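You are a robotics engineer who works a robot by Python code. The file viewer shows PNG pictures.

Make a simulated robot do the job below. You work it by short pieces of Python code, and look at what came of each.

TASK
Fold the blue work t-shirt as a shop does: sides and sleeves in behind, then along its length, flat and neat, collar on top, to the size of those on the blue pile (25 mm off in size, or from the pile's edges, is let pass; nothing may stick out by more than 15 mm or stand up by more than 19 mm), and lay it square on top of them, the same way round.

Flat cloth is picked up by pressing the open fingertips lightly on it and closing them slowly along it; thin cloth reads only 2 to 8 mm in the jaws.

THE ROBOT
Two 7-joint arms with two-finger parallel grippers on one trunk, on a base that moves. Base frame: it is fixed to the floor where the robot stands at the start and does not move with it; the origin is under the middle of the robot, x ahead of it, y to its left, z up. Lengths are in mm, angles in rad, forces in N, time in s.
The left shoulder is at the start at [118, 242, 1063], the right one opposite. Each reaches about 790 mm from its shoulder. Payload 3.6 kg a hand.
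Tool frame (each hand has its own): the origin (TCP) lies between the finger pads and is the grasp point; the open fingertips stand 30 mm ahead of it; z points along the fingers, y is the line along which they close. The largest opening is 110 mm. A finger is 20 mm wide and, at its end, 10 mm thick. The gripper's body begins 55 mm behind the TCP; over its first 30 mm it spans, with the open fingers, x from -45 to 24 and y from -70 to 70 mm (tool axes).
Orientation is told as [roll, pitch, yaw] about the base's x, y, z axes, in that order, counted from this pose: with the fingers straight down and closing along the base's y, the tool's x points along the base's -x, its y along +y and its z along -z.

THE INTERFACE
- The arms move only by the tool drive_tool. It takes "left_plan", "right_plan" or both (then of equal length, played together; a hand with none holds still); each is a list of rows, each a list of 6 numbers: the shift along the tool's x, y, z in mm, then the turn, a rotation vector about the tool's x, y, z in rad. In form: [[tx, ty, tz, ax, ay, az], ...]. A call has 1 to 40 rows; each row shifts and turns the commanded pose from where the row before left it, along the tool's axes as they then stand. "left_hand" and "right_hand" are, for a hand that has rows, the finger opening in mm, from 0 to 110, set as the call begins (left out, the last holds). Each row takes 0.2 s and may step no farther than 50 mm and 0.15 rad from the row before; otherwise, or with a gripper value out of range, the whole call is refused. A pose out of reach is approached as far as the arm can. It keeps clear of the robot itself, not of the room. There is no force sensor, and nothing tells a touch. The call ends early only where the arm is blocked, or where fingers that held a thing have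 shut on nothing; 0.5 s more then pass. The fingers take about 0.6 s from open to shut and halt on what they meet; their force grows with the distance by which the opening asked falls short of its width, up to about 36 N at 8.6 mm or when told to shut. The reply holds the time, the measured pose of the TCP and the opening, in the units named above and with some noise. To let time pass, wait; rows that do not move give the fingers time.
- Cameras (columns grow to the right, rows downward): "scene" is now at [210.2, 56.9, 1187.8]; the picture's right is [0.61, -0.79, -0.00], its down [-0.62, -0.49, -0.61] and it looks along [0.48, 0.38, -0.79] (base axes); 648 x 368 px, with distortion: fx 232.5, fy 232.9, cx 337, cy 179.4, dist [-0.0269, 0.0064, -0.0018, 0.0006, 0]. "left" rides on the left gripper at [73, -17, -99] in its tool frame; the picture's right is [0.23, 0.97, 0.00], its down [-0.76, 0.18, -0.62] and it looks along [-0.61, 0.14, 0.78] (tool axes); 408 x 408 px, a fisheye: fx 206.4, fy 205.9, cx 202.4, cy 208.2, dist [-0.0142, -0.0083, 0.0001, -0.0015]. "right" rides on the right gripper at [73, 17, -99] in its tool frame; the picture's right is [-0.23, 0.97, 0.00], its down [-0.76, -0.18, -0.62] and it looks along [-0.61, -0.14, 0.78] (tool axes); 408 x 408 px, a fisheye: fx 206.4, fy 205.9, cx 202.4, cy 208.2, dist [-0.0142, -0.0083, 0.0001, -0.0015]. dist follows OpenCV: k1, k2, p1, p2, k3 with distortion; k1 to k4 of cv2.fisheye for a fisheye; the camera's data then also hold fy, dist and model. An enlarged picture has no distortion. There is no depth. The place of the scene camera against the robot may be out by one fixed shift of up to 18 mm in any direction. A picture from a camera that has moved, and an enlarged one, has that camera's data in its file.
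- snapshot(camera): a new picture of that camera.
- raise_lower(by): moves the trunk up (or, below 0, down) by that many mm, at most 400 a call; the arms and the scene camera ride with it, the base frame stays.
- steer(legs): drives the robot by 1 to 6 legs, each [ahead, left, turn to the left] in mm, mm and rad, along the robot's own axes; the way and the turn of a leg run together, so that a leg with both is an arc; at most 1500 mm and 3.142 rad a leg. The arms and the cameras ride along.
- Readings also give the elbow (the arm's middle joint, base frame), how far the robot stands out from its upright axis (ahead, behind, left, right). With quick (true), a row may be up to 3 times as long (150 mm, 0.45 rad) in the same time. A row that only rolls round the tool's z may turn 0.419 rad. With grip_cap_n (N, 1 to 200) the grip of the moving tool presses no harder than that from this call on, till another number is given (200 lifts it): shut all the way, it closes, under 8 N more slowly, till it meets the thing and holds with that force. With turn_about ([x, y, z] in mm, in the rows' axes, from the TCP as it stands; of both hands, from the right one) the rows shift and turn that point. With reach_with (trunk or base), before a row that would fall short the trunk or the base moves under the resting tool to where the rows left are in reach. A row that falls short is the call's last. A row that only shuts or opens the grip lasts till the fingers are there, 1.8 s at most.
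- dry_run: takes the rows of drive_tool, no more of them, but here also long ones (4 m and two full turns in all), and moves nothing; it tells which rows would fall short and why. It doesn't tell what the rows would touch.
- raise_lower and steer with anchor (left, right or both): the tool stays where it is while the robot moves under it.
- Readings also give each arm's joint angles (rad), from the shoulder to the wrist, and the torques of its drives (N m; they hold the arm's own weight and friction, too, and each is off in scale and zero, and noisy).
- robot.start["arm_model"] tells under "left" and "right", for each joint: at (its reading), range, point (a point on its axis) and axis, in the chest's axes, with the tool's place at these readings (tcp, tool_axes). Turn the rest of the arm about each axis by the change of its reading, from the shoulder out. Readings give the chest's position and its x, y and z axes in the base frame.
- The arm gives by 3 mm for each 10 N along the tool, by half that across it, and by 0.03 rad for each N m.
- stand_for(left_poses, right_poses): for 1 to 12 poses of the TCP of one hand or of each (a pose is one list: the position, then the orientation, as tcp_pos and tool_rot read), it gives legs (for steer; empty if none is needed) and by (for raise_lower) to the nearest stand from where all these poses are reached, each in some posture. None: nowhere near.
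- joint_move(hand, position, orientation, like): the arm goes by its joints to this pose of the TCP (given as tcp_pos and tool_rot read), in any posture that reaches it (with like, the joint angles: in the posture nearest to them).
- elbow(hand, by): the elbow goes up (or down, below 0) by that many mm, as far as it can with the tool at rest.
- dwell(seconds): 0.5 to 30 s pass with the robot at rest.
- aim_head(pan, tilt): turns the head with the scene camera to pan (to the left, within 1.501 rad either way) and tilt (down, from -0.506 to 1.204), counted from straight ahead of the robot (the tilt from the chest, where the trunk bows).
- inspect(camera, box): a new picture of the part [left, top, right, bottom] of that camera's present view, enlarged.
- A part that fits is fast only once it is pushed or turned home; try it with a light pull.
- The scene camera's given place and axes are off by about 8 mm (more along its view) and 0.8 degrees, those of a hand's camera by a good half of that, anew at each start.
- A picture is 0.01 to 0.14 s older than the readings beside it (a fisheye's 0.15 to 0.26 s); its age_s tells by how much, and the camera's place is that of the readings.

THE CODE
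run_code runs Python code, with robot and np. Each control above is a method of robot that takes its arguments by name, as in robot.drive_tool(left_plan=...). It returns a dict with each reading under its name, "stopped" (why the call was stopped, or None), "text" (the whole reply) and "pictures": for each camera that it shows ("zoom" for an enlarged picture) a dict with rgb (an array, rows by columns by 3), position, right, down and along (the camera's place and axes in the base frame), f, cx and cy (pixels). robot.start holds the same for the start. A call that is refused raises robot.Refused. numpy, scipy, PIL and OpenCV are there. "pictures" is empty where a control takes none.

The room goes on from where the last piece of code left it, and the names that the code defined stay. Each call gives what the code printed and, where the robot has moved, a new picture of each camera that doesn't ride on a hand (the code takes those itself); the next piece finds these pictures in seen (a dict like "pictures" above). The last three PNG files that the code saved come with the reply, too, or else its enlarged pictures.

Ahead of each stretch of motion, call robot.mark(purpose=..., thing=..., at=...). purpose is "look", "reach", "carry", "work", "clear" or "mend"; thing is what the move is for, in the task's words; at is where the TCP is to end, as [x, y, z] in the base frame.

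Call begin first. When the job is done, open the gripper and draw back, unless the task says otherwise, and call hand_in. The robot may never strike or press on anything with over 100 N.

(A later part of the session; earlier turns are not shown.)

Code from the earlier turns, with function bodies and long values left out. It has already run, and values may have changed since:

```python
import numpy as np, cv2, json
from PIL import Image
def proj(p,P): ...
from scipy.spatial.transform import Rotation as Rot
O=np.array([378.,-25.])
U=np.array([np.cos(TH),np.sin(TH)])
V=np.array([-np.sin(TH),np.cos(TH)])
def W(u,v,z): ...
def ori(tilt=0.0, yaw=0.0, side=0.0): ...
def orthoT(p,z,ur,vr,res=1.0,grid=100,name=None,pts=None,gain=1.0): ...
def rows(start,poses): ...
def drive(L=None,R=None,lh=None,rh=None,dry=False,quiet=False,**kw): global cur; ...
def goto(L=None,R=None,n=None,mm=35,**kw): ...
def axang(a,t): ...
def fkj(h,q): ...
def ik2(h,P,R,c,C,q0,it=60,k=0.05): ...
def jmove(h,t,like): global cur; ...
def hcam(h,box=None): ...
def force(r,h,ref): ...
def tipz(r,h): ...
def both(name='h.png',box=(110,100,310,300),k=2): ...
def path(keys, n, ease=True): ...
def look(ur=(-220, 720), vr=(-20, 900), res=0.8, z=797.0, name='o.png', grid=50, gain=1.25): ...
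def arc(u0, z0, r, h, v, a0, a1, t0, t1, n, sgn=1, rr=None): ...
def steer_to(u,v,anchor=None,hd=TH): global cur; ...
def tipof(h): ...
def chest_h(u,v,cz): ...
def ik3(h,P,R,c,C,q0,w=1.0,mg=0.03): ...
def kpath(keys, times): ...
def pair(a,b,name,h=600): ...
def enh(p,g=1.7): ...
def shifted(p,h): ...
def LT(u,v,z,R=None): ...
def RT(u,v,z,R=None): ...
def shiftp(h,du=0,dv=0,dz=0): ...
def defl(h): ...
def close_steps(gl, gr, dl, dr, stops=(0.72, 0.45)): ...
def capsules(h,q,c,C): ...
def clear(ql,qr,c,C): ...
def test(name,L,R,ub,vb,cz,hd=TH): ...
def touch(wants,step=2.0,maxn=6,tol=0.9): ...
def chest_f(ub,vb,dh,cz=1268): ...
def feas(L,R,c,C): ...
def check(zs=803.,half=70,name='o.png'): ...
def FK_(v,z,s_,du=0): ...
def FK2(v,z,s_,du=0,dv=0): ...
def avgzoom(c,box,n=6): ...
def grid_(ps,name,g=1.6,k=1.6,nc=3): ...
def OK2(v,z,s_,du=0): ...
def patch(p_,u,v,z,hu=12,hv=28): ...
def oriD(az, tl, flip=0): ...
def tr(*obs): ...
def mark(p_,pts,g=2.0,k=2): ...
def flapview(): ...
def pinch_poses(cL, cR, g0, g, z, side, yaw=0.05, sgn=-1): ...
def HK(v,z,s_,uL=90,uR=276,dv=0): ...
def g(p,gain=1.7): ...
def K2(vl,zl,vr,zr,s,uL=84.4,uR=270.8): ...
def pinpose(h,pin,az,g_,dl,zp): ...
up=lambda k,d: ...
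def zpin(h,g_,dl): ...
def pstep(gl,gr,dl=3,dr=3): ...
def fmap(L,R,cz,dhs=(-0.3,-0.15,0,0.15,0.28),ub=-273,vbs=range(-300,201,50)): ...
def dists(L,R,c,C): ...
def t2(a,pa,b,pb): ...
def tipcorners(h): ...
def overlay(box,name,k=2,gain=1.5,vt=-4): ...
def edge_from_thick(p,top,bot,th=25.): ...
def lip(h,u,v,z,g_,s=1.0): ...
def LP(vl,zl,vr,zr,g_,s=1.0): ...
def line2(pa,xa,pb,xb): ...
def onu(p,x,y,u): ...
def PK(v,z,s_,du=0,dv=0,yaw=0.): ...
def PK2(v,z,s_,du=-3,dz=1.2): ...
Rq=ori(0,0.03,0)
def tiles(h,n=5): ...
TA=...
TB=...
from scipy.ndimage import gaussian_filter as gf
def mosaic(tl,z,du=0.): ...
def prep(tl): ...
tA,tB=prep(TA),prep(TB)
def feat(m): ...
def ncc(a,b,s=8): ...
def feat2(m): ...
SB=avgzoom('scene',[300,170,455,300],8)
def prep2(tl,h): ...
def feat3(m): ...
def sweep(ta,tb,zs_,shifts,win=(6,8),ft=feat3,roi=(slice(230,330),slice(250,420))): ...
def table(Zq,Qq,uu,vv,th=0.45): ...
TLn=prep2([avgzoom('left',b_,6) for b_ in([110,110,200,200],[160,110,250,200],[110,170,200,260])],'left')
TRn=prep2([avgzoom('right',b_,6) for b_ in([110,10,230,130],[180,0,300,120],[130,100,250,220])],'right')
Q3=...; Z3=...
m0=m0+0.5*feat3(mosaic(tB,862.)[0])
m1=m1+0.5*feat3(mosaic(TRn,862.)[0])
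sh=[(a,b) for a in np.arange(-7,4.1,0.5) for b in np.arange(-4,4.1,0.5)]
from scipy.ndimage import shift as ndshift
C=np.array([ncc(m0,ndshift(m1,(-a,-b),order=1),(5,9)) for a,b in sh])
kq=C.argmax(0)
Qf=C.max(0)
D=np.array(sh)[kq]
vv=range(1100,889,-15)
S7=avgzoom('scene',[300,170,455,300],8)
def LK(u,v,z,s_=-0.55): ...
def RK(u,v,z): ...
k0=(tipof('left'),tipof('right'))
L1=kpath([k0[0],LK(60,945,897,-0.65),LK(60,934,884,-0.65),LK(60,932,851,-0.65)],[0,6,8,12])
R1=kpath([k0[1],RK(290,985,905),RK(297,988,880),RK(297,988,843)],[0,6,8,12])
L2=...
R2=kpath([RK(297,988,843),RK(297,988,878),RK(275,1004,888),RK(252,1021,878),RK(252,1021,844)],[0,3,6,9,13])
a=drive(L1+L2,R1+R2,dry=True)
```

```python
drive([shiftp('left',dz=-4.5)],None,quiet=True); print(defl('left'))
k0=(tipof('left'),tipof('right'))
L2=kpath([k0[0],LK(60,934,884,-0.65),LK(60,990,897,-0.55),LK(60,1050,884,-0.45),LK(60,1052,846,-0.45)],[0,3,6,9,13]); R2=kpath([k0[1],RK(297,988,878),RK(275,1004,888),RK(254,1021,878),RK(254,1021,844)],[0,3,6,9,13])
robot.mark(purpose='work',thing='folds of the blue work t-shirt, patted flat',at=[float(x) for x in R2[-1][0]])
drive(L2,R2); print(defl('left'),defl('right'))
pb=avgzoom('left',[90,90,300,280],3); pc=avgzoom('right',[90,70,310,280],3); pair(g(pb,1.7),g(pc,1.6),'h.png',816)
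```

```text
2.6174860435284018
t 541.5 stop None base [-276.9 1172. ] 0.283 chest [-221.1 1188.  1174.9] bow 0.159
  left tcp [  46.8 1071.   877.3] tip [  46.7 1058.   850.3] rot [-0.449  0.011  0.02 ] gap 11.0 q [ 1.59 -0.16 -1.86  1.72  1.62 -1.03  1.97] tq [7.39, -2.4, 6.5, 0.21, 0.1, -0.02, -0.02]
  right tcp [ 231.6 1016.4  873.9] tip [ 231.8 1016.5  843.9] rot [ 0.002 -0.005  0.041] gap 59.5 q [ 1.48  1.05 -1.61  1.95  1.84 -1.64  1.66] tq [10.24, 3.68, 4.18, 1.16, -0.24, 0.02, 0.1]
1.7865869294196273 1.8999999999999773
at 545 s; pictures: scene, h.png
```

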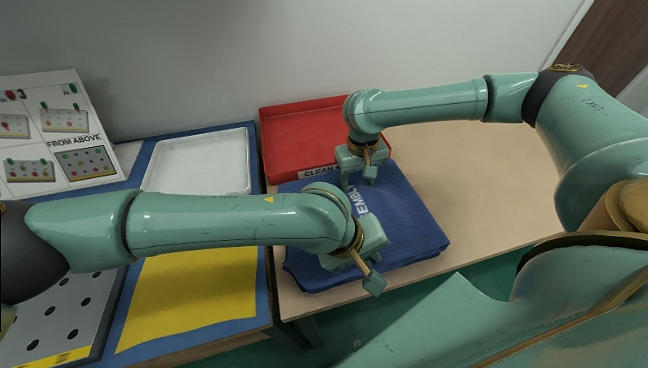

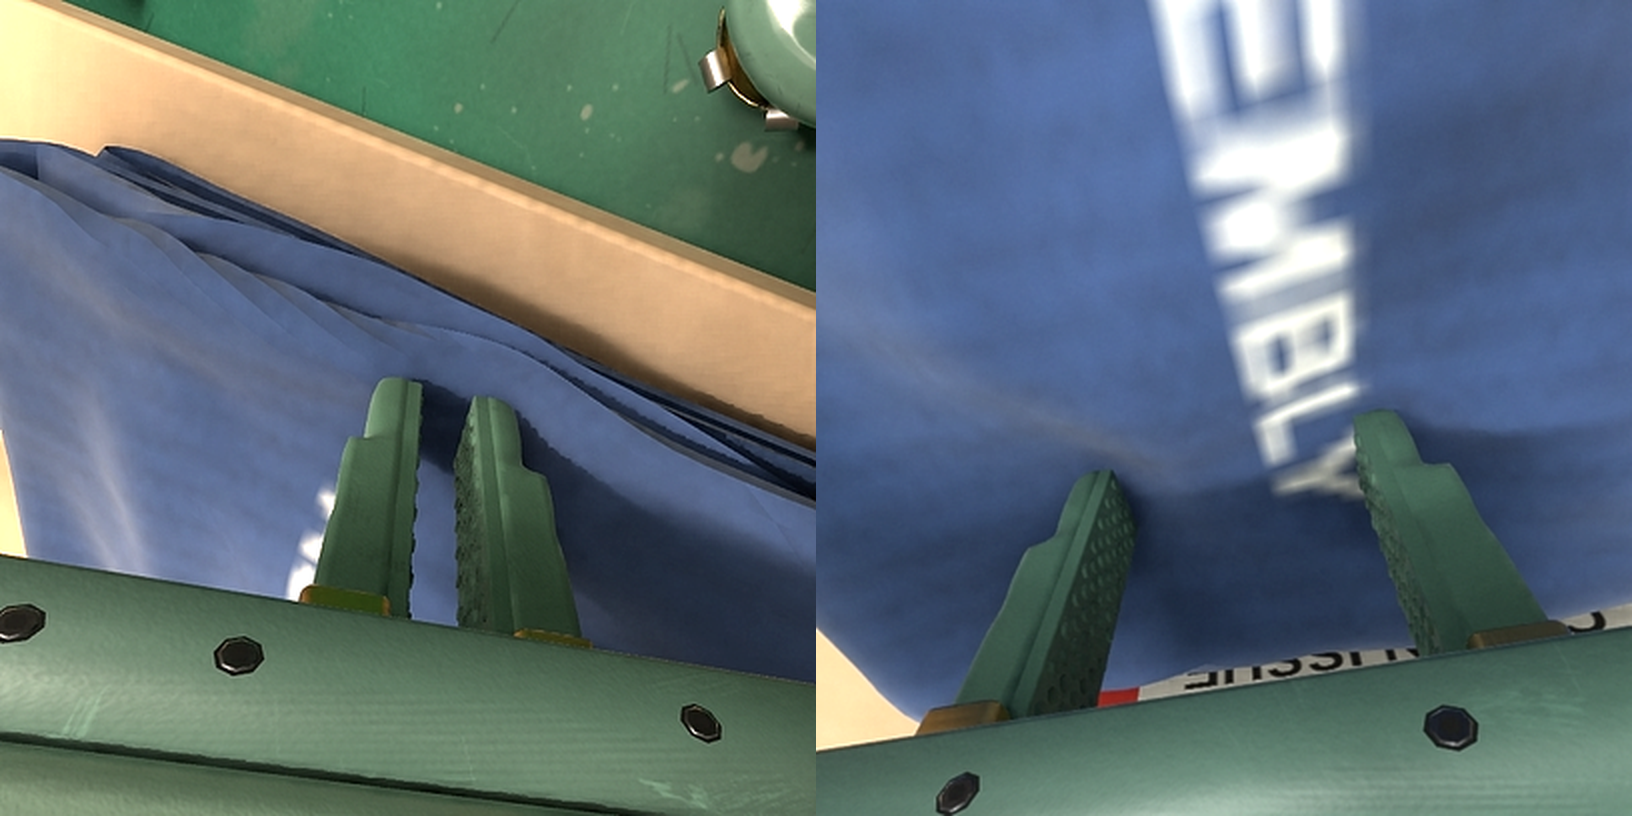

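```python
k0=(tipof('left'),tipof('right'))
L3_=kpath([k0[0],LK(60,1054,884,-0.45),LK(45,1150,925,-0.42),LK(25,1275,955,-0.35)],[0,3,7,13]); R3_=kpath([k0[1],RK(254,1021,876),RK(226,1022,886),RK(198,1023,877),RK(198,1023,844)],[0,3,6,9,13])
R4_=kpath([RK(198,1023,844),RK(198,1023,876),RK(165,1012,886),RK(132,1000,876),RK(132,1000,842)],[0,3,6,9,13])
a=drive(L3_+[L3_[-1]]*13,R3_+R4_,dry=True)
if 'every row is in reach' in a['text']:
    robot.mark(purpose='work',thing='folds of the blue work t-shirt, patted flat',at=[float(x) for x in R3_[-1][0]])
    drive(L3_,R3_,lh=60); print(defl('right'))
    robot.mark(purpose='work',thing='folds of the blue work t-shirt, patted flat',at=[float(x) for x in R4_[-1][0]])
    drive(None,R4_); print(defl('right'))
    pc=avgzoom('right',[90,70,310,280],3); pb=avgzoom('left',[60,80,260,280],3); pair(g(pb,1.7),g(pc,1.6),'h.png',816)
```

```text
every row is in reach
t 552.7 stop None base [-276.9 1172. ] 0.283 chest [-220.9 1188.1 1175.2] bow 0.159
  left tcp [  13.8 1290.7  985.1] tip [  13.7 1280.4  956.9] rot [-0.351  0.01   0.025] gap 60.2 q [ 1.65  0.56 -1.52  2.33  2.   -1.52  1.94] tq [8.27, -0.92, 7.87, -0.12, 0.03, 0.31, -0.02]
  right tcp [ 175.5 1018.2  873.7] tip [ 175.7 1018.2  843.7] rot [-0.    -0.005  0.039] gap 59.4 q [ 1.46  1.12 -1.65  2.17  1.78 -1.65  1.83] tq [8.62, 2.93, 3.27, 1.52, 0.13, 0.04, 0.09]
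1.7000000000001592
t 556.1 stop None base [-276.9 1172. ] 0.283 chest [-221.4 1188.1 1175.4] bow 0.158
  left tcp [  13.5 1290.7  985. ] tip [  13.4 1280.4  956.8] rot [-0.351  0.01   0.025] gap 60.2 q [ 1.64  0.56 -1.52  2.33  2.   -1.51  1.94] tq [8.43, -0.46, 8.04, -0.07, 0.08, 0.28, -0.04]
  right tcp [109.7 995.1 874.2] tip [109.8 995.1 844.2] rot [-0.    -0.005  0.039] gap 59.5 q [ 1.41  1.25 -1.68  2.42  1.68 -1.65  1.94] tq [5.39, 2.59, 1.89, 1.07, 0.03, 0.13, 0.07]
  OFF right [-0.1 -0.3  4.2]
4.2000000000000455
at 557 s; pictures: scene, h.png
```

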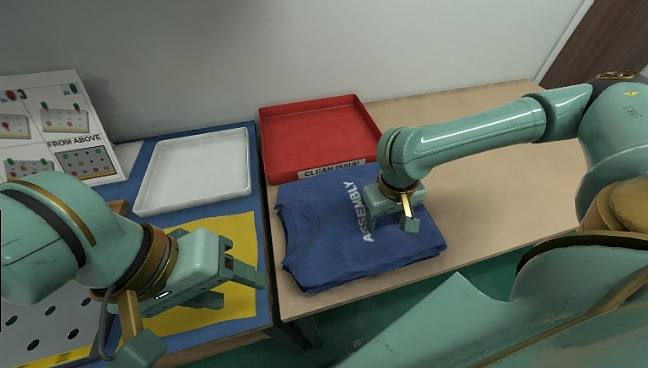

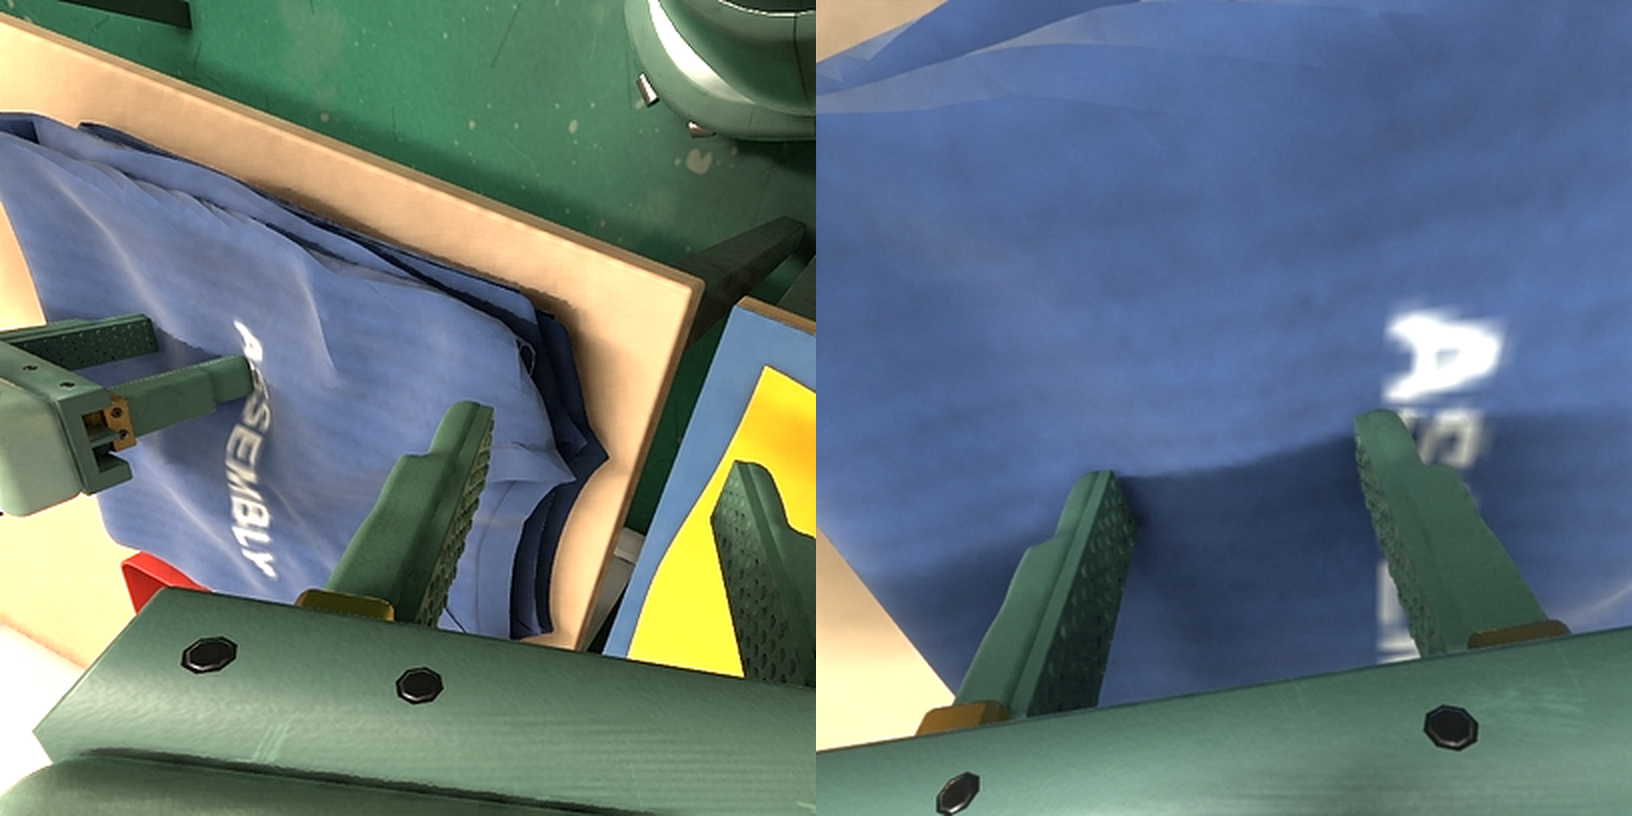

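```python
k0=tipof('right'); kA=RK(220,1070,1045); kB=RK(220,930,1045)
RA=kpath([k0,up(k0,36),kA],[0,3,11]); RB=kpath([kA,kB],[0,6])
a=drive(None,RA+RB,dry=True)
def boxes_for(F):
    # tiles over the packet in this fisheye picture
    bs=[]
    for u in(105,250):
        for v in(940,1050,1160):
            c=proj(shifted(F,'right'),W(u,v,855)); x,y=int(np.clip(c[0]-55,0,298)),int(np.clip(c[1]-55,0,298)); bs.append([x,y,x+110,y+110])
    return bs
if 'every row is in reach' in a['text']:
    robot.mark(purpose='clear',thing='folded blue work t-shirt on the blue pile',at=[float(x) for x in RB[-1][0]])
    drive(None,RA); FA=hcam('right'); TA2=[avgzoom('right',b_,6) for b_ in boxes_for(FA)]
    drive(None,RB); FB=hcam('right'); TB2=[avgzoom('right',b_,6) for b_ in boxes_for(FB)]
    orthoT(shifted(FA,'right'),855.,(-20,400),(820,1300),0.5,grid=50,gain=1.5,name='o.png')
    S8=avgzoom('scene',[262,150,460,300],8); im=Image.fromarray(g(S8,1.5)); im.resize((im.width*2,im.height*2),Image.LANCZOS).save('s.png')
    tA,tB=prep(TA2),prep(TB2)
    Z4,Q4=sweep(tA,tB,np.arange(836,887,1.5),[(s_,0) for s_ in(-1,0,1,2)],win=(4.5,10),ft=feat2,roi=(slice(70,330),slice(130,420)))
    table(Z4,Q4,list(range(320,44,-10))+[45],range(1220,879,-20),0.4)
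    im=cv2.applyColorMap(np.clip((Z4-835)/40*255,0,255).astype(np.uint8),cv2.COLORMAP_TURBO)[...,::-1].copy(); im[Q4<0.4]=0
    Image.fromarray(im).resize((940,740),Image.NEAREST).save('h.png')
```

```text
every row is in reach
t 559.8 stop None base [-276.9 1172. ] 0.283 chest [-220.5 1187.9 1175.1] bow 0.159
  left tcp [  14.1 1290.6  985. ] tip [  14.  1280.3  956.8] rot [-0.351  0.01   0.025] gap 60.2 q [ 1.65  0.56 -1.52  2.33  2.   -1.52  1.94] tq [8.27, -0.02, 8.2, 0.0, 0.08, 0.34, -0.06]
  right tcp [ 197.8 1065.9 1072.3] tip [ 197.8 1065.8 1042.3] rot [-0.002  0.     0.035] gap 59.5 q [ 1.96  0.95 -1.54  2.06  2.51 -2.1   2.09] tq [12.97, -1.41, 5.45, -0.7, -0.13, 0.13, 0.13]
t 561.4 stop None base [-276.9 1172. ] 0.283 chest [-220.6 1187.7 1175.1] bow 0.159
  left tcp [  13.9 1290.4  985. ] tip [  13.9 1280.1  956.8] rot [-0.351  0.01   0.025] gap 60.2 q [ 1.65  0.56 -1.52  2.33  2.   -1.51  1.94] tq [8.98, -1.13, 7.9, -0.2, 0.05, 0.27, 0.01]
  right tcp [ 197.8  924.9 1071.8] tip [ 197.7  925.  1041.8] rot [0.004 0.002 0.035] gap 59.5 q [ 1.96  1.37 -1.51  2.11  2.56 -2.24  1.81] tq [10.15, -3.41, 4.82, -0.25, 0.03, 0.02, 0.12]
best 0.402 (-1, 0)
    1220 1200 1180 1160 1140 1120 1100 1080 1060 1040 1020 1000  980  960  940  920  900  880
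320  852  854    .    .    .    .    .  839    .    .    .    .    .    .    .    .    .    .
310  857  854    .    .    .    .    .  837  842    .  857    .    .    .    .    .  857  858
300  848  858    .    .    .    .    .  836  878    .    .    .    .    .    .    .    .    .
290  848    .    .    .  885    .    .    .    .    .  837    .    .  842    .    .    .    .
280  848    .    .    .    .    .    .    .    .    .  867  866  837    .    .    .    .    .
270  848    .    .  836    .    .    .    .  855    .  849    .    .    .    .    .    .    .
260    .    .  857    .    .    .    .  872    .    .  851  851    .    .    .    .    .    .
250    .    .  857  857    .    .    .  849    .  848  849    .    .    .    .    .    .    .
240  845  849  854  854  846    .    .  848  846  846  848    .    .    .    .    .    .    .
230  846  851  851  849  849    .  848    .  840    .  849  846  875    .    .    .    .    .
220  848  855  851  848  848  849    .  845  843  846  846  846    .    .    .    .    .    .
210    .  861  839  840  843  845    .    .  846  846  849  852    .    .    .    .  885    .
200    .  866  836  836  885  885    .  857  849  851  851  854    .    .    .    .  885    .
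190    .  866    .  836  884  884    .  854  851  851  852    .  869  875    .  885  885    .
180    .  867  875    .  872    .    .  851  851  851  851  840    .    .    .  884  884    .
170    .  866    .    .  870    .  885    .  851  848  848    .    .  836    .  885  879    .
160    .  866    .    .  869    .    .  845  845  843  846  839    .  839  839    .  882    .
150  884  861    .    .  864    .    .  843  846  839  840  842    .    .    .    .  885    .
140  846  857    .  861  861  849  845  843  843  842  843    .    .  845    .    .  885    .
130  848  855  858    .    .    .    .  846  846  840  842    .  852  852  855    .  884    .
120    .    .  836  840  843    .  843  845  845  840  842    .  851  854  857    .  885    .
110    .    .    .    .    .    .    .  842  845  845  845    .    .    .  857    .    .    .
100    .    .  872    .    .  840  842  840  848  846  843    .    .    .    .    .  885    .
 90    .    .    .    .    .  866  869    .  842    .    .    .  852  851    .    .  885    .
 80    .    .    .    .    .  864  866    .    .  879    .  852  854  854    .    .  885    .
 70    .    .    .    .    .    .  852    .    .  848  851  852    .    .    .    .    .    .
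 60    .    .    .    .    .    .    .  848  845    .    .    .    .  857    .    .    .    .
 50    .    .    .    .    .    .    .  848    .    .    .    .    .    .    .    .  855  855
 45    .    .    .    .    .    .    .    .    .    .    .    .    .    .    .    .  854  852
at 561 s; pictures: scene, o.png, s.png, h.png
```

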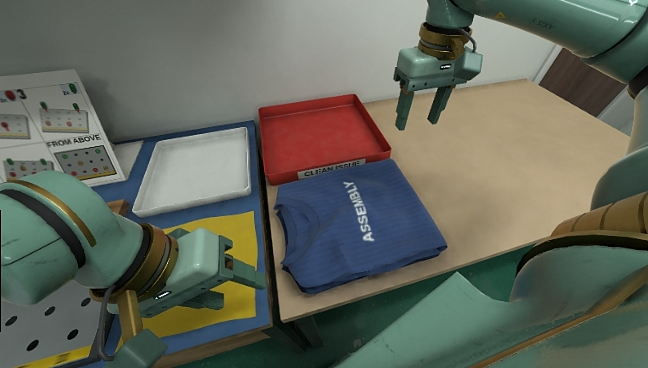

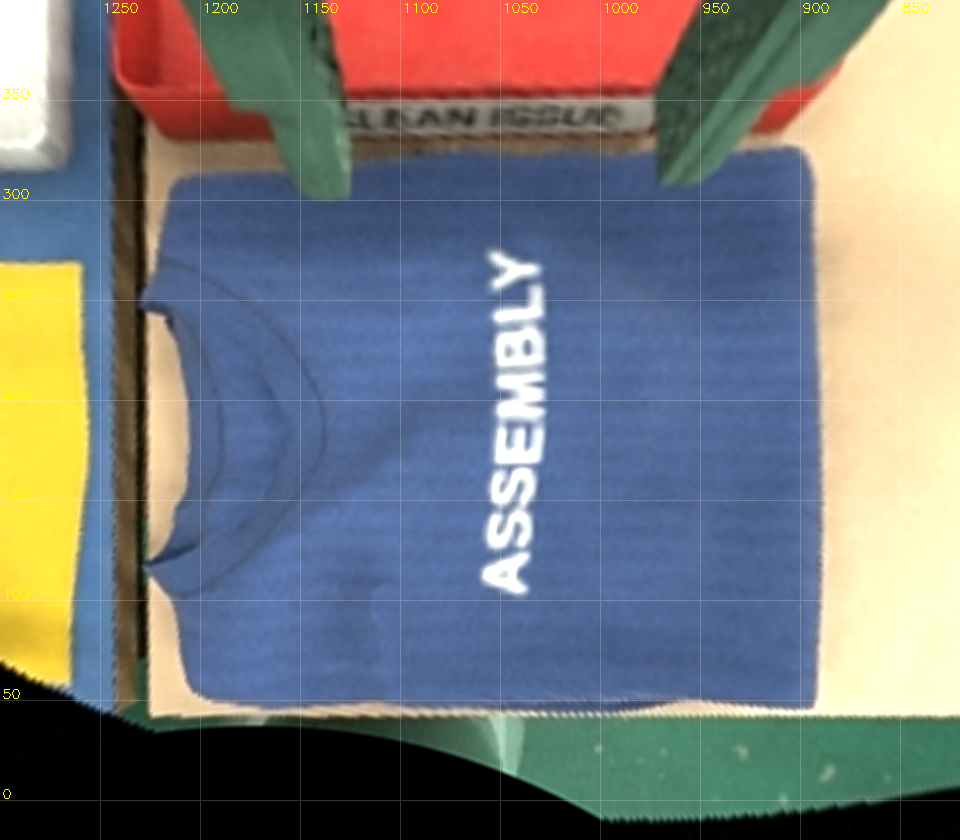

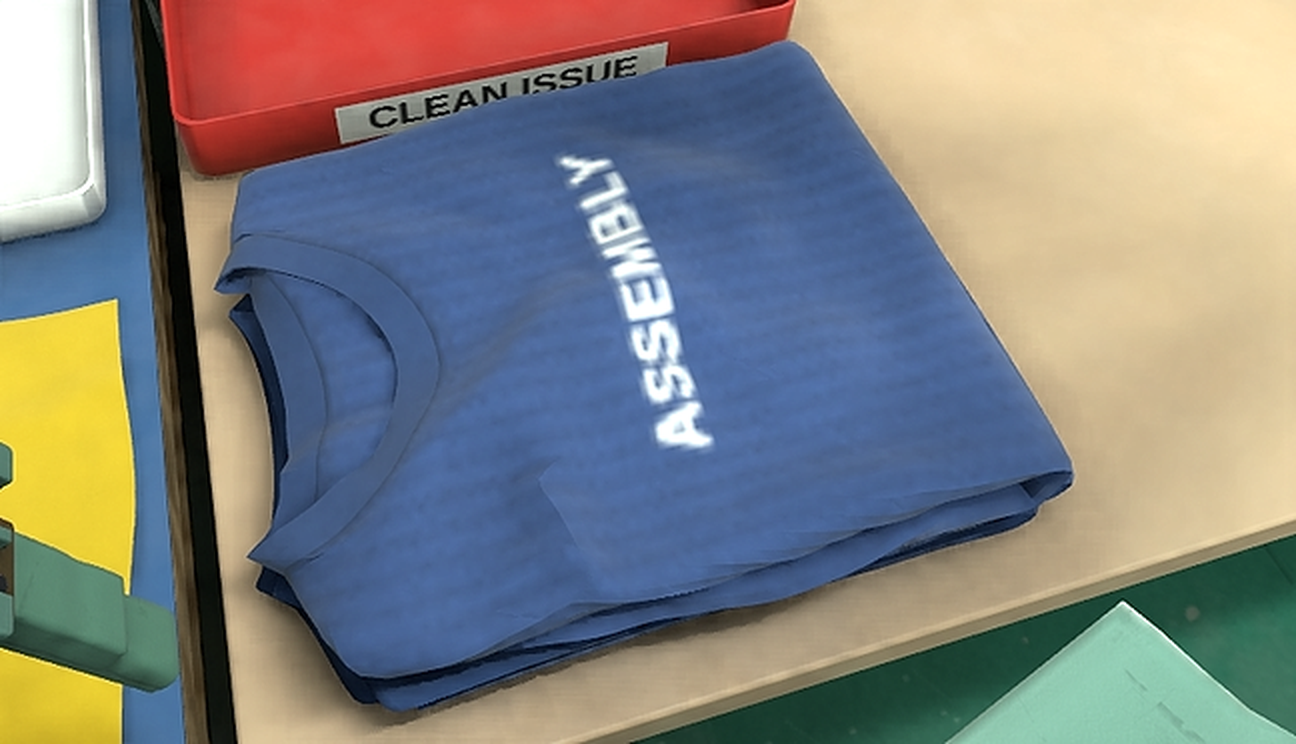

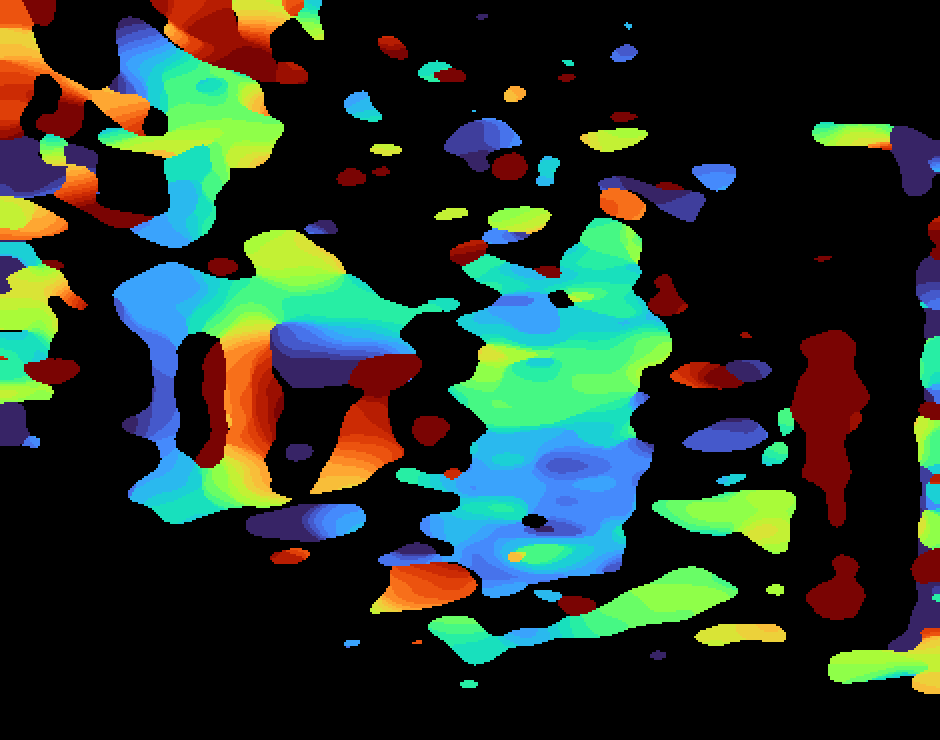

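```python
zs_=np.arange(826,887,1.5)
Fa=[feat2(mosaic(tA,z)[0]) for z in zs_]; Fb=[feat2(mosaic(tB,z)[0]) for z in zs_]
Cs={s_:np.array([ncc(a,np.roll(b,s_,0),(4.5,10)) for a,b in zip(Fa,Fb)]) for s_ in(-6,-5,-4,-3,-2)}
sc={s_:c.max(0)[70:330,130:420].mean().round(3) for s_,c in Cs.items()}; print(sc)
sb=max(sc,key=sc.get); Cm=np.max([Cs[s_] for s_ in(sb-1,sb,sb+1) if s_ in Cs],0)
Z4=zs_[Cm.argmax(0)]; Q4=Cm.max(0)
table(Z4,Q4,list(range(320,44,-10))+[45],range(1220,879,-20),0.45)
im=cv2.applyColorMap(np.clip((Z4-835)/40*255,0,255).astype(np.uint8),cv2.COLORMAP_TURBO)[...,::-1].copy(); im[Q4<0.45]=0
Image.fromarray(im).resize((940,740),Image.NEAREST).save('h.png')
L7=avgzoom('left',[70,100,200,230],6); S9=avgzoom('scene',[310,235,390,290],8); pair(g(L7,1.8),g(S9,1.8),'s.png',640)
```

```text
{-6: np.float64(0.664), -5: np.float64(0.638), -4: np.float64(0.58), -3: np.float64(0.513), -2: np.float64(0.46)}
    1220 1200 1180 1160 1140 1120 1100 1080 1060 1040 1020 1000  980  960  940  920  900  880
320  854  853  865  865    .    .    .  845    .    .    .    .    .    .    .    .  854  853
310  859  857  833    .    .    .  847  848  850  851  851  850    .    .    .    .    .  827
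300  850    .  833    .  883    .  847  848    .    .  845  845  847  845  847  851    .    .
290  848    .  833  835  839  842  847    .  850  848  844  842  844  845  847    .    .    .
280  847  832  835  835  841  844  847  847  848  850  847  842  844  844  848  851    .    .
270  845  838  836  836  839  842  847  845  848  848  848  847  844  844    .    .    .    .
260  844  839  839  838  839  839  844  844  844  845  850  850  848  847  848    .    .    .
250  842  842  841  841  841  841  841  844  845  848  850  853  850  848  854  856    .    .
240  842  844  841  841  841  841  839  841  845  847  850  854  853  850  850    .    .    .
230  845  848  841  841  841  839  839  839  842  845  848  851  853  851  850    .    .    .
220  850  856  832  836  838  836  836  839  844  845  848  850  851  850  848    .    .    .
210    .  862  830  832  833  835  836  854  847  850  850  848  850  848  847  848  886    .
200    .  865  827  829  830  832  838  845  850  850  850  848  850    .  844  847  884    .
190    .  866  826  827  829  832  844  850  851  853  851  848  847  842  842  848  884    .
180    .  866  826  827  829    .  848  851  851  851  851  845  844  842  842  883  884    .
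170    .  868  827  829  830    .  850  850  850  848  848  845  842  842  844  845  878    .
160    .  866  830  833  874    .  848  850  847  845  845  844  844  844  845  848    .    .
150    .  862  833  838  872  848  848  847  847  844  844  845  847  847  847  847  886    .
140  847  859  835  836  844  848  848  847  847  844  842  847  848  848  848  848    .  826
130  848    .  839  842  842    .  847  847  847  845  844  847  850  850  850  851    .    .
120  836  838  841  841  841    .  844  844  845  844  844  847  850  850  850    .    .  826
110    .  836  841  841  839  841  844  842  844  844  844  847  848  848  850    .    .  826
100    .  836  841  841  841  868  842  841  842  844  844  845  848  850  851    .    .  826
 90    .    .  842  839    .  863  868  842  842  842  844  847  848  850  853    .  886  826
 80    .    .    .  839  842    .    .  842  842  845  847  850  851  851  856    .  886  826
 70    .    .    .    .  842    .  848  844  844  847  850  853  857  857  857    .    .  826
 60    .    .    .    .    .    .  850  847  847  848  851  854  857  859  860    .    .  826
 50    .    .    .    .    .    .    .  847  845  847  847  851  853  853    .    .  857  857
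 45    .    .    .    .    .    .    .    .    .    .    .    .  850  850    .    .  857    .
at 561 s; pictures: h.png, s.png
```

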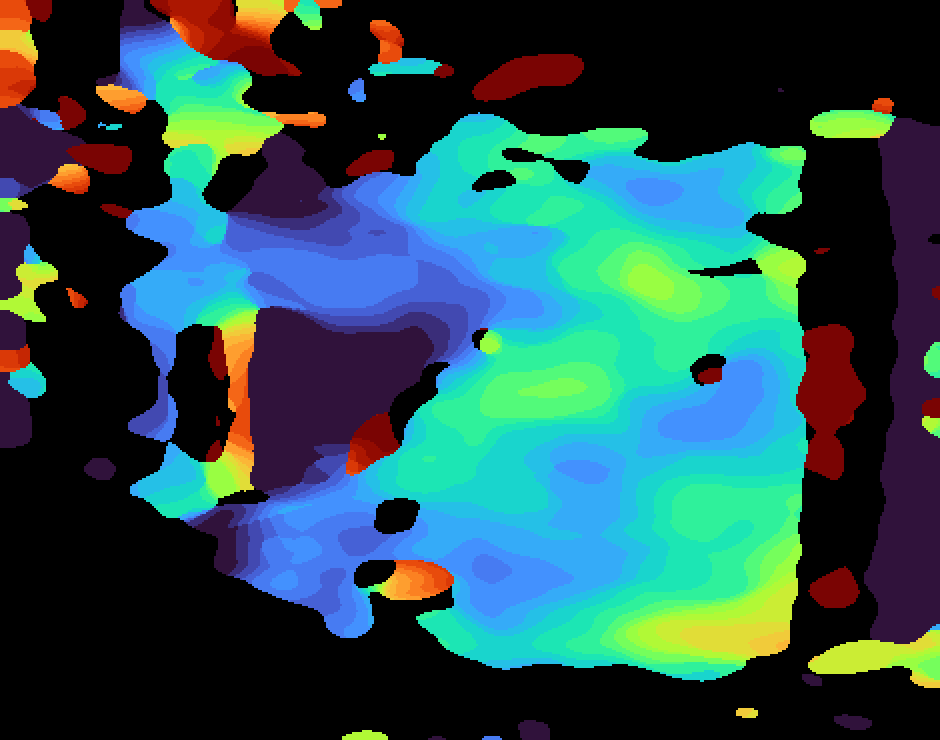

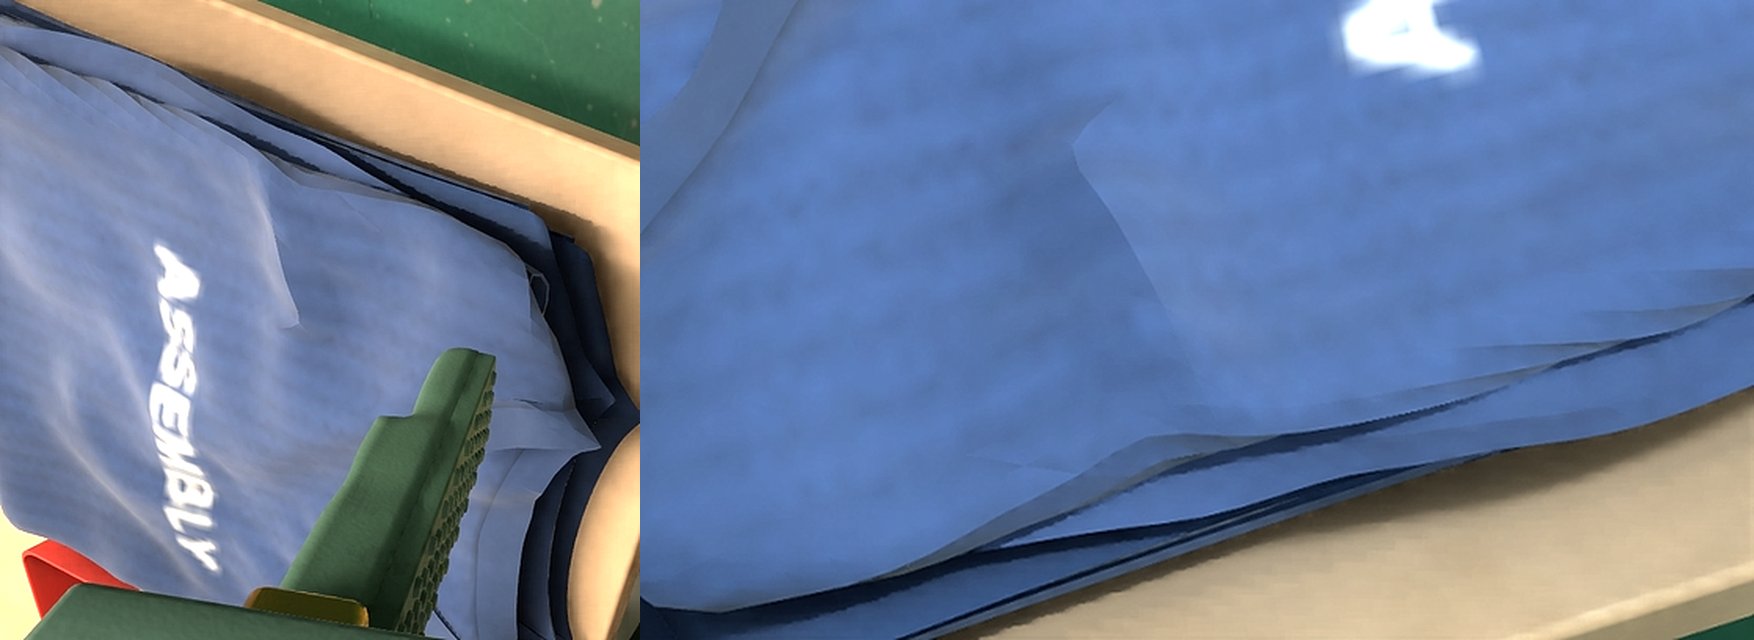

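```python
def rgbmos(tl,z,ur,vr,res):
    uu=np.arange(ur[1],ur[0],-res); vv=np.arange(vr[1],vr[0],-res); A,B=np.meshgrid(uu,vv,indexing='ij')
    P=np.stack([O[0]+A*U[0]+B*V[0],O[1]+A*U[1]+B*V[1],np.zeros_like(A)+z],-1); num=np.zeros(A.shape+(3,)); den=np.zeros(A.shape)
    for p in tl:
        uv=proj(p,P).astype(np.float32); H,Wd=p['rgb'].shape[:2]
        w=np.clip(np.minimum(np.minimum(uv[...,0],Wd-1-uv[...,0]),np.minimum(uv[...,1],H-1-uv[...,1]))-2,0,60)**2
        num+=w[...,None]*cv2.remap(np.ascontiguousarray(p['rgb']),uv[...,0],uv[...,1],cv2.INTER_LINEAR); den+=w
    return num/np.maximum(den,1e-6)[...,None]
def sidebyside(ta,tb,z,ur,vr,res,gain=1.6):
    a,b=rgbmos(ta,z,ur,vr,res),rgbmos(tb,z,ur,vr,res); o=np.stack([a[...,1],b[...,1],b[...,1]],-1)
    return np.clip(np.concatenate([a,b,o],1)*gain,0,255).astype(np.uint8)
tA1,tB1=prep(TA),prep(TB); tA2,tB2=tA,tB
Image.fromarray(np.concatenate([sidebyside(tA1,tB1,0.,(-700,-100),(100,1300),2),sidebyside(tA2,tB2,0.,(-700,-100),(100,1300),2)],0)).save('o.png')
Image.fromarray(np.concatenate([sidebyside(tA1,tB1,800.,(0,450),(850,1450),1,1.2),sidebyside(tA2,tB2,800.,(0,450),(850,1450),1,1.2)],0)).save('h.png')
```

```text
at 561 s; pictures: o.png, h.png
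```

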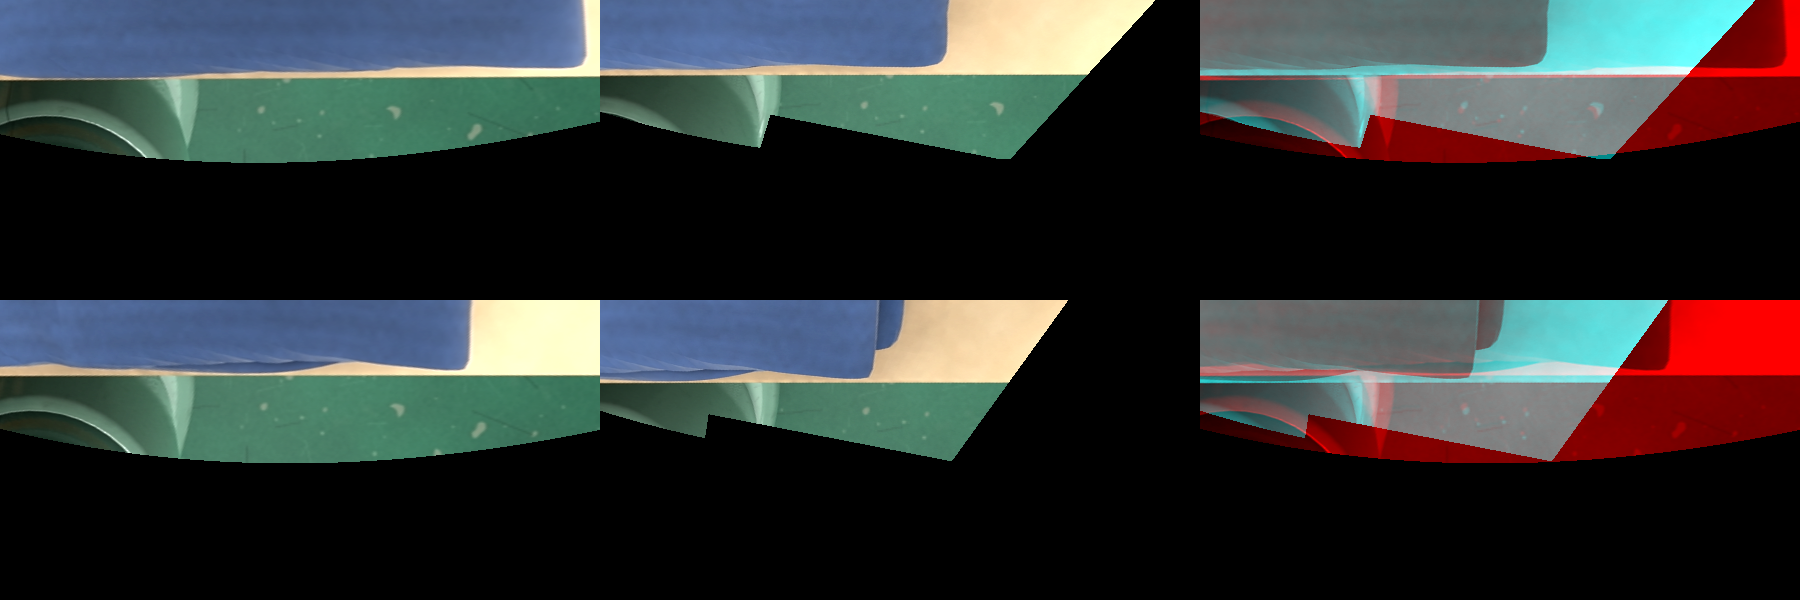

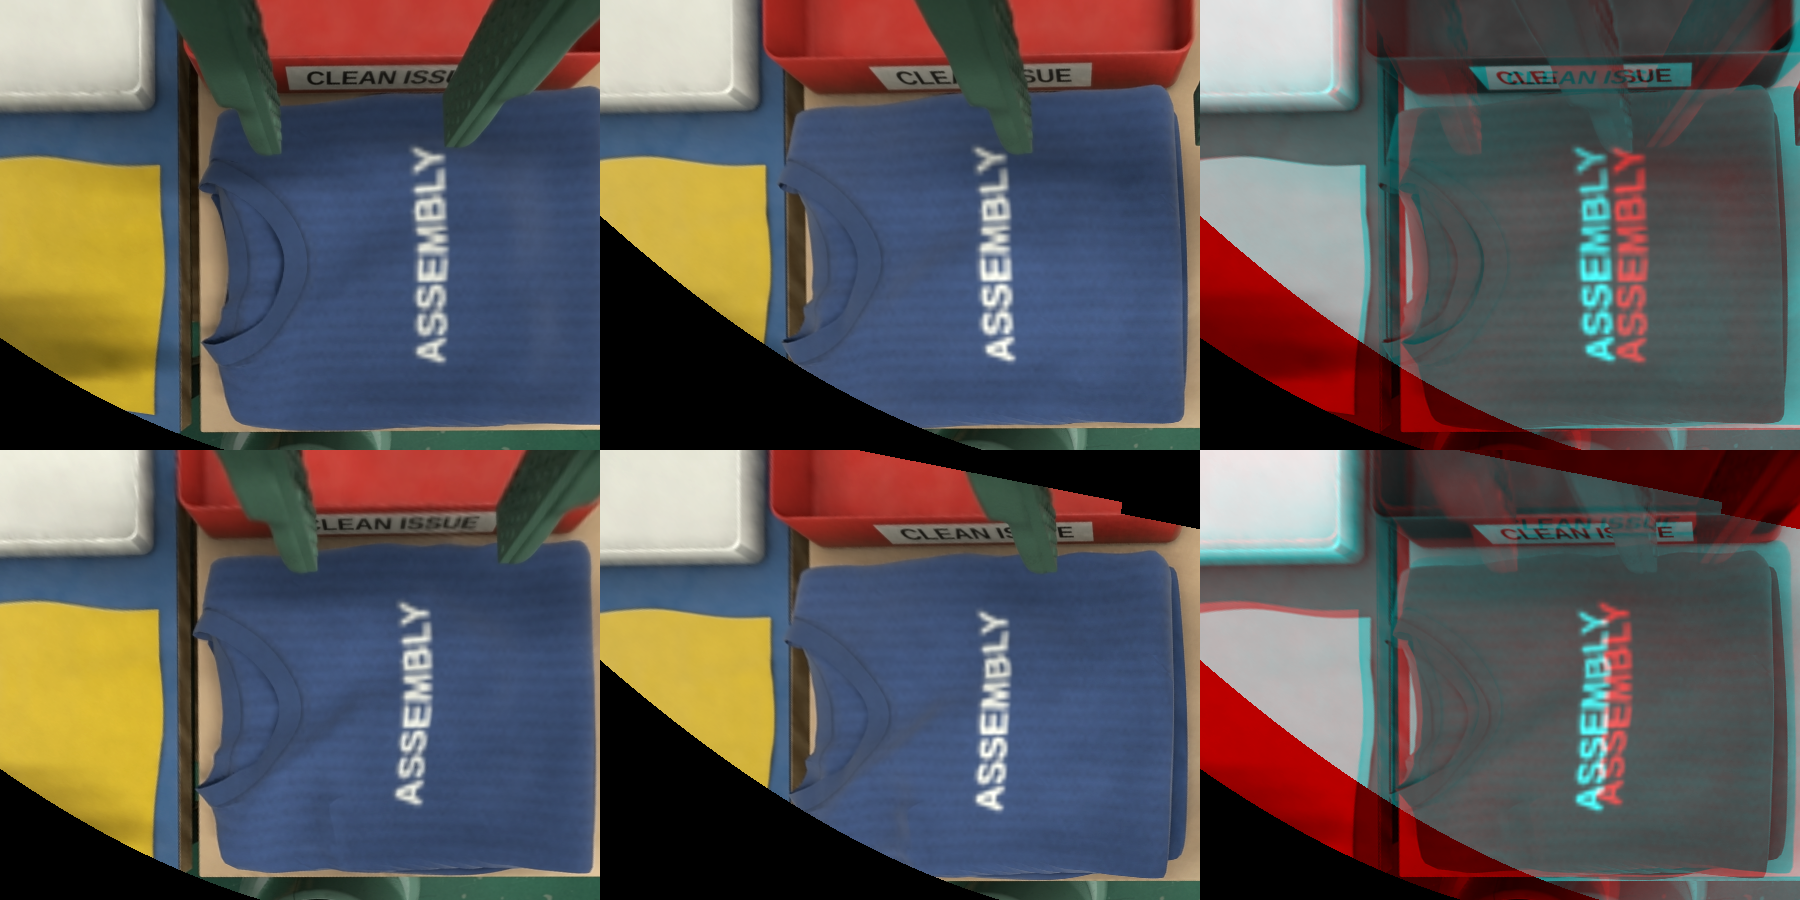

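```python
from scipy.optimize import least_squares as lsq
def gray(tl,z,ur,vr,res): return np.log(rgbmos(tl,z,ur,vr,res).sum(-1)+10).astype(np.float32)
def match(ta,tb,z,u,v,half,srch,res,hp=None):
    a=gray(ta,z,(u-half,u+half),(v-half,v+half),res); b=gray(tb,z,(u-half-srch,u+half+srch),(v-half-srch,v+half+srch),res)
    if hp: a=gf(a,1)-gf(a,hp); b=gf(b,1)-gf(b,hp)
    r=cv2.matchTemplate(b,a,cv2.TM_CCOEFF_NORMED); i,j=np.unravel_index(r.argmax(),r.shape)
    return (u,v,z),(u+srch-i*res,v+srch-j*res,z),float(r.max())
def calib(ta,tb,yc,prz):
    M=[]
    for u,v in((-315,775),(-325,690),(-345,760)): M.append(match(ta,tb,0.,u,v,36,24,1.,8)+(True,))
    M.append(match(ta,tb,802.,yc[0],yc[1],14,16,0.25)+(True,))
    for u in(110,150,190,230,265): M.append(match(ta,tb,prz,u,1043,20,12,0.25)+(False,))
    M.append(match(ta,tb,845.,255,1205,16,14,0.25,10)+(False,))
    for m in M: print(np.round(np.subtract(m[1],m[0]),1)[:2],round(m[2],2),end=' | ')
    print()
    ca,cb=ta[0]['position'],tb[0]['position']
    def res_(x):
        Rr=Rot.from_rotvec(x[:3]).as_matrix(); c2=cb+x[3:6]; o=list(x[3:6]/3.)+list(x[:3]/0.02)
        for a,b,q,known in M:
            Pa=W(*a); d=Rr@(W(*b)-cb); rng=np.linalg.norm(d)
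            if known: o+=list(((c2+d*(a[2]-c2[2])/d[2])-Pa)[:2]/(rng*0.0015))
            else:
                n=np.cross(Pa-ca,d); o.append((c2-ca)@n/np.linalg.norm(n)/0.5)
        return np.array(o)
    s_=lsq(res_,np.zeros(6),loss='soft_l1'); print(s_.x.round(4),np.round(s_.fun[6:],1))
    Rr=Rot.from_rotvec(s_.x[:3]).as_matrix(); o=[]
    for p in tb:
        q=dict(p); q['position']=p['position']+s_.x[3:6]
        for k_ in('right','down','along'): q[k_]=Rr@np.array(p[k_])
        o.append(q)
    return o
tB1c=calib(tA1,tB1,(286,1290),860.); tB2c=calib(tA2,tB2,(291,1292),846.)
def hmap(ta,tb):
    zs_=np.arange(836,890,1.5); Fa=[feat2(mosaic(ta,z)[0]) for z in zs_]; Fb=[feat2(mosaic(tb,z)[0]) for z in zs_]
    Cm=np.max([[ncc(a,np.roll(b,s_,0),(4.5,10)) for a,b in zip(Fa,Fb)] for s_ in(-1,0,1)],0); return zs_[Cm.argmax(0)],Cm.max(0)
Za,Qa=hmap(tA1,tB1c); Zb,Qb=hmap(tA2,tB2c)
uu=list(range(310,89,-20))+[80,70,60,50]
table(Za,Qa,uu,range(1200,899,-20),0.5); table(Zb,Qb,uu,range(1200,899,-20),0.5)
ims=[]
for Zq,Qq in((Za,Qa),(Zb,Qb)):
    im=cv2.applyColorMap(np.clip((Zq-845)/40*255,0,255).astype(np.uint8),cv2.COLORMAP_TURBO)[...,::-1].copy(); im[Qq<0.5]=0; ims.append(im)
pair(ims[0],ims[1],'h.png',740)
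```

```text
[ 9. -6.] 0.98 | [ 9. -6.] 0.97 | [-14.  24.] 0.09 | [ 0.2 -6.5] 0.99 | [ 1.2 -0.2] 0.93 | [0.8 1. ] 0.98 | [0.2 3.2] 0.98 | [0.  1.5] 0.94 | [0.  3.5] 0.94 | [0.  3.8] 0.46 | 
[3.3000e-03 8.1000e-03 2.4000e-03 7.3360e-01 1.2926e+00 2.7561e+00] [  0.6  -0.3   0.8  -0.4 -15.8  11.7  -0.2  -0.2  -0.   -0.   -0.2  -0.1
   0.4   0. ]
[-9. -4.] 0.99 | [-9. -4.] 0.95 | [18. 23.] 0.25 | [ -7.8 -12.5] 0.98 | [-5.  -0.8] 0.99 | [-5.8 -0.5] 0.96 | [-6.5  2.5] 0.99 | [-7.  0.] 0.95 | [-7.8  1. ] 0.97 | [-11.  -10.8] 0.6 | 
[ 1.3000e-03 -4.3000e-03  1.4000e-03  2.5690e+00  6.2804e+00  6.4590e+00] [-0.6 -0.1 -0.5 -0.2  9.3 17.4  0.4 -0.3 -0.4 -0.3  0.1  0.7  0.9 -6.9]
    1200 1180 1160 1140 1120 1100 1080 1060 1040 1020 1000  980  960  940  920  900
310  869    .    .    .    .    .    .    .    .    .    .    .    .    .  864  863
290  878    .    .    .  866  867  867  866  860    .    .    .  867  867  866  854
270    .    .    .  863  866  869  869  872    .    .    .  866  866  866  869    .
250  860  863  861  861  863  867  870  870  872  872  872    .  866    .    .    .
230    .  863  863  863  863  863  864  867  869  870  873  872    .  863    .    .
210    .  857  860  861  860  860  863  866  867  869  872    .    .  863    .    .
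190    .  851  858  858  857  861  866  872  872  873  872  872  867  863    .  879
170    .  851  858  858    .  869  870  872  870  869  867  866  863  861    .  882
150  876  857  858  861  866  870  869  867  867  866  866  866  866  863    .    .
130    .  855  860  863  866  867  867  867  867  867  867  870    .  864    .    .
110  857  861  861  861  860  860  861  863  863  863  864  869  869  866    .    .
 90    .  863  863  861  861  860  860  861  861  863  864  869  869  867    .    .
 80    .    .  863  863  863  864  864  864  864  867  872  870  870  869    .    .
 70    .    .  861  863  867  869  869  869  870  875  875  873  873  873    .  860
 60    .    .    .    .  870  872  875  876  876  876  876  876  876  875    .  861
 50    .    .    .    .    .    .    .    .    .    .    .    .    .    .    .  864
    1200 1180 1160 1140 1120 1100 1080 1060 1040 1020 1000  980  960  940  920  900
310  878  885  887    .    .  867  867  869    .    .    .    .    .    .    .    .
290  882  857  858  861  863  866  866  867  866  863  861  860  858  861    .    .
270  854  858  860  861  864  866  866  866  866  864  860  858  857  861    .    .
250  857  860  861  861  861  861  863  863  866  867  867  863  861  864    .    .
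230  870  860  861  863  861  860  858  861  863  866  869  866  864  863    .    .
210  842  851  854  855  855  857    .  864  866  866  864  864  861  860    .    .
190    .  848  851  851  852  863  867  869  869  867  863    .  855  855  888    .
170  842  848  851  851    .  869  869  867  866  864  858  857  855  857    .    .
150  879  854  857  863  867  869  866  863  860  860  860  860  860  858    .    .
130    .  864  864  864    .  864  864  864  861  860  861  863  863  861    .    .
110  854  864  864  861  861  863  861  861  861  860  861  863  861  863    .    .
 90    .    .  863  864  882  885  860  860  860  861  863  863  863  866    .    .
 80    .    .    .  863    .    .  861  861  863  864  866  866  867  869    .    .
 70    .    .    .  863    .  867  864  863  864  866  870  870  870  870    .    .
 60    .    .    .    .    .    .  866  864  864  866  869  870  870  872    .  867
 50    .    .    .    .    .    .    .    .    .    .    .  863    .    .  867  866
at 561 s; pictures: h.png
```

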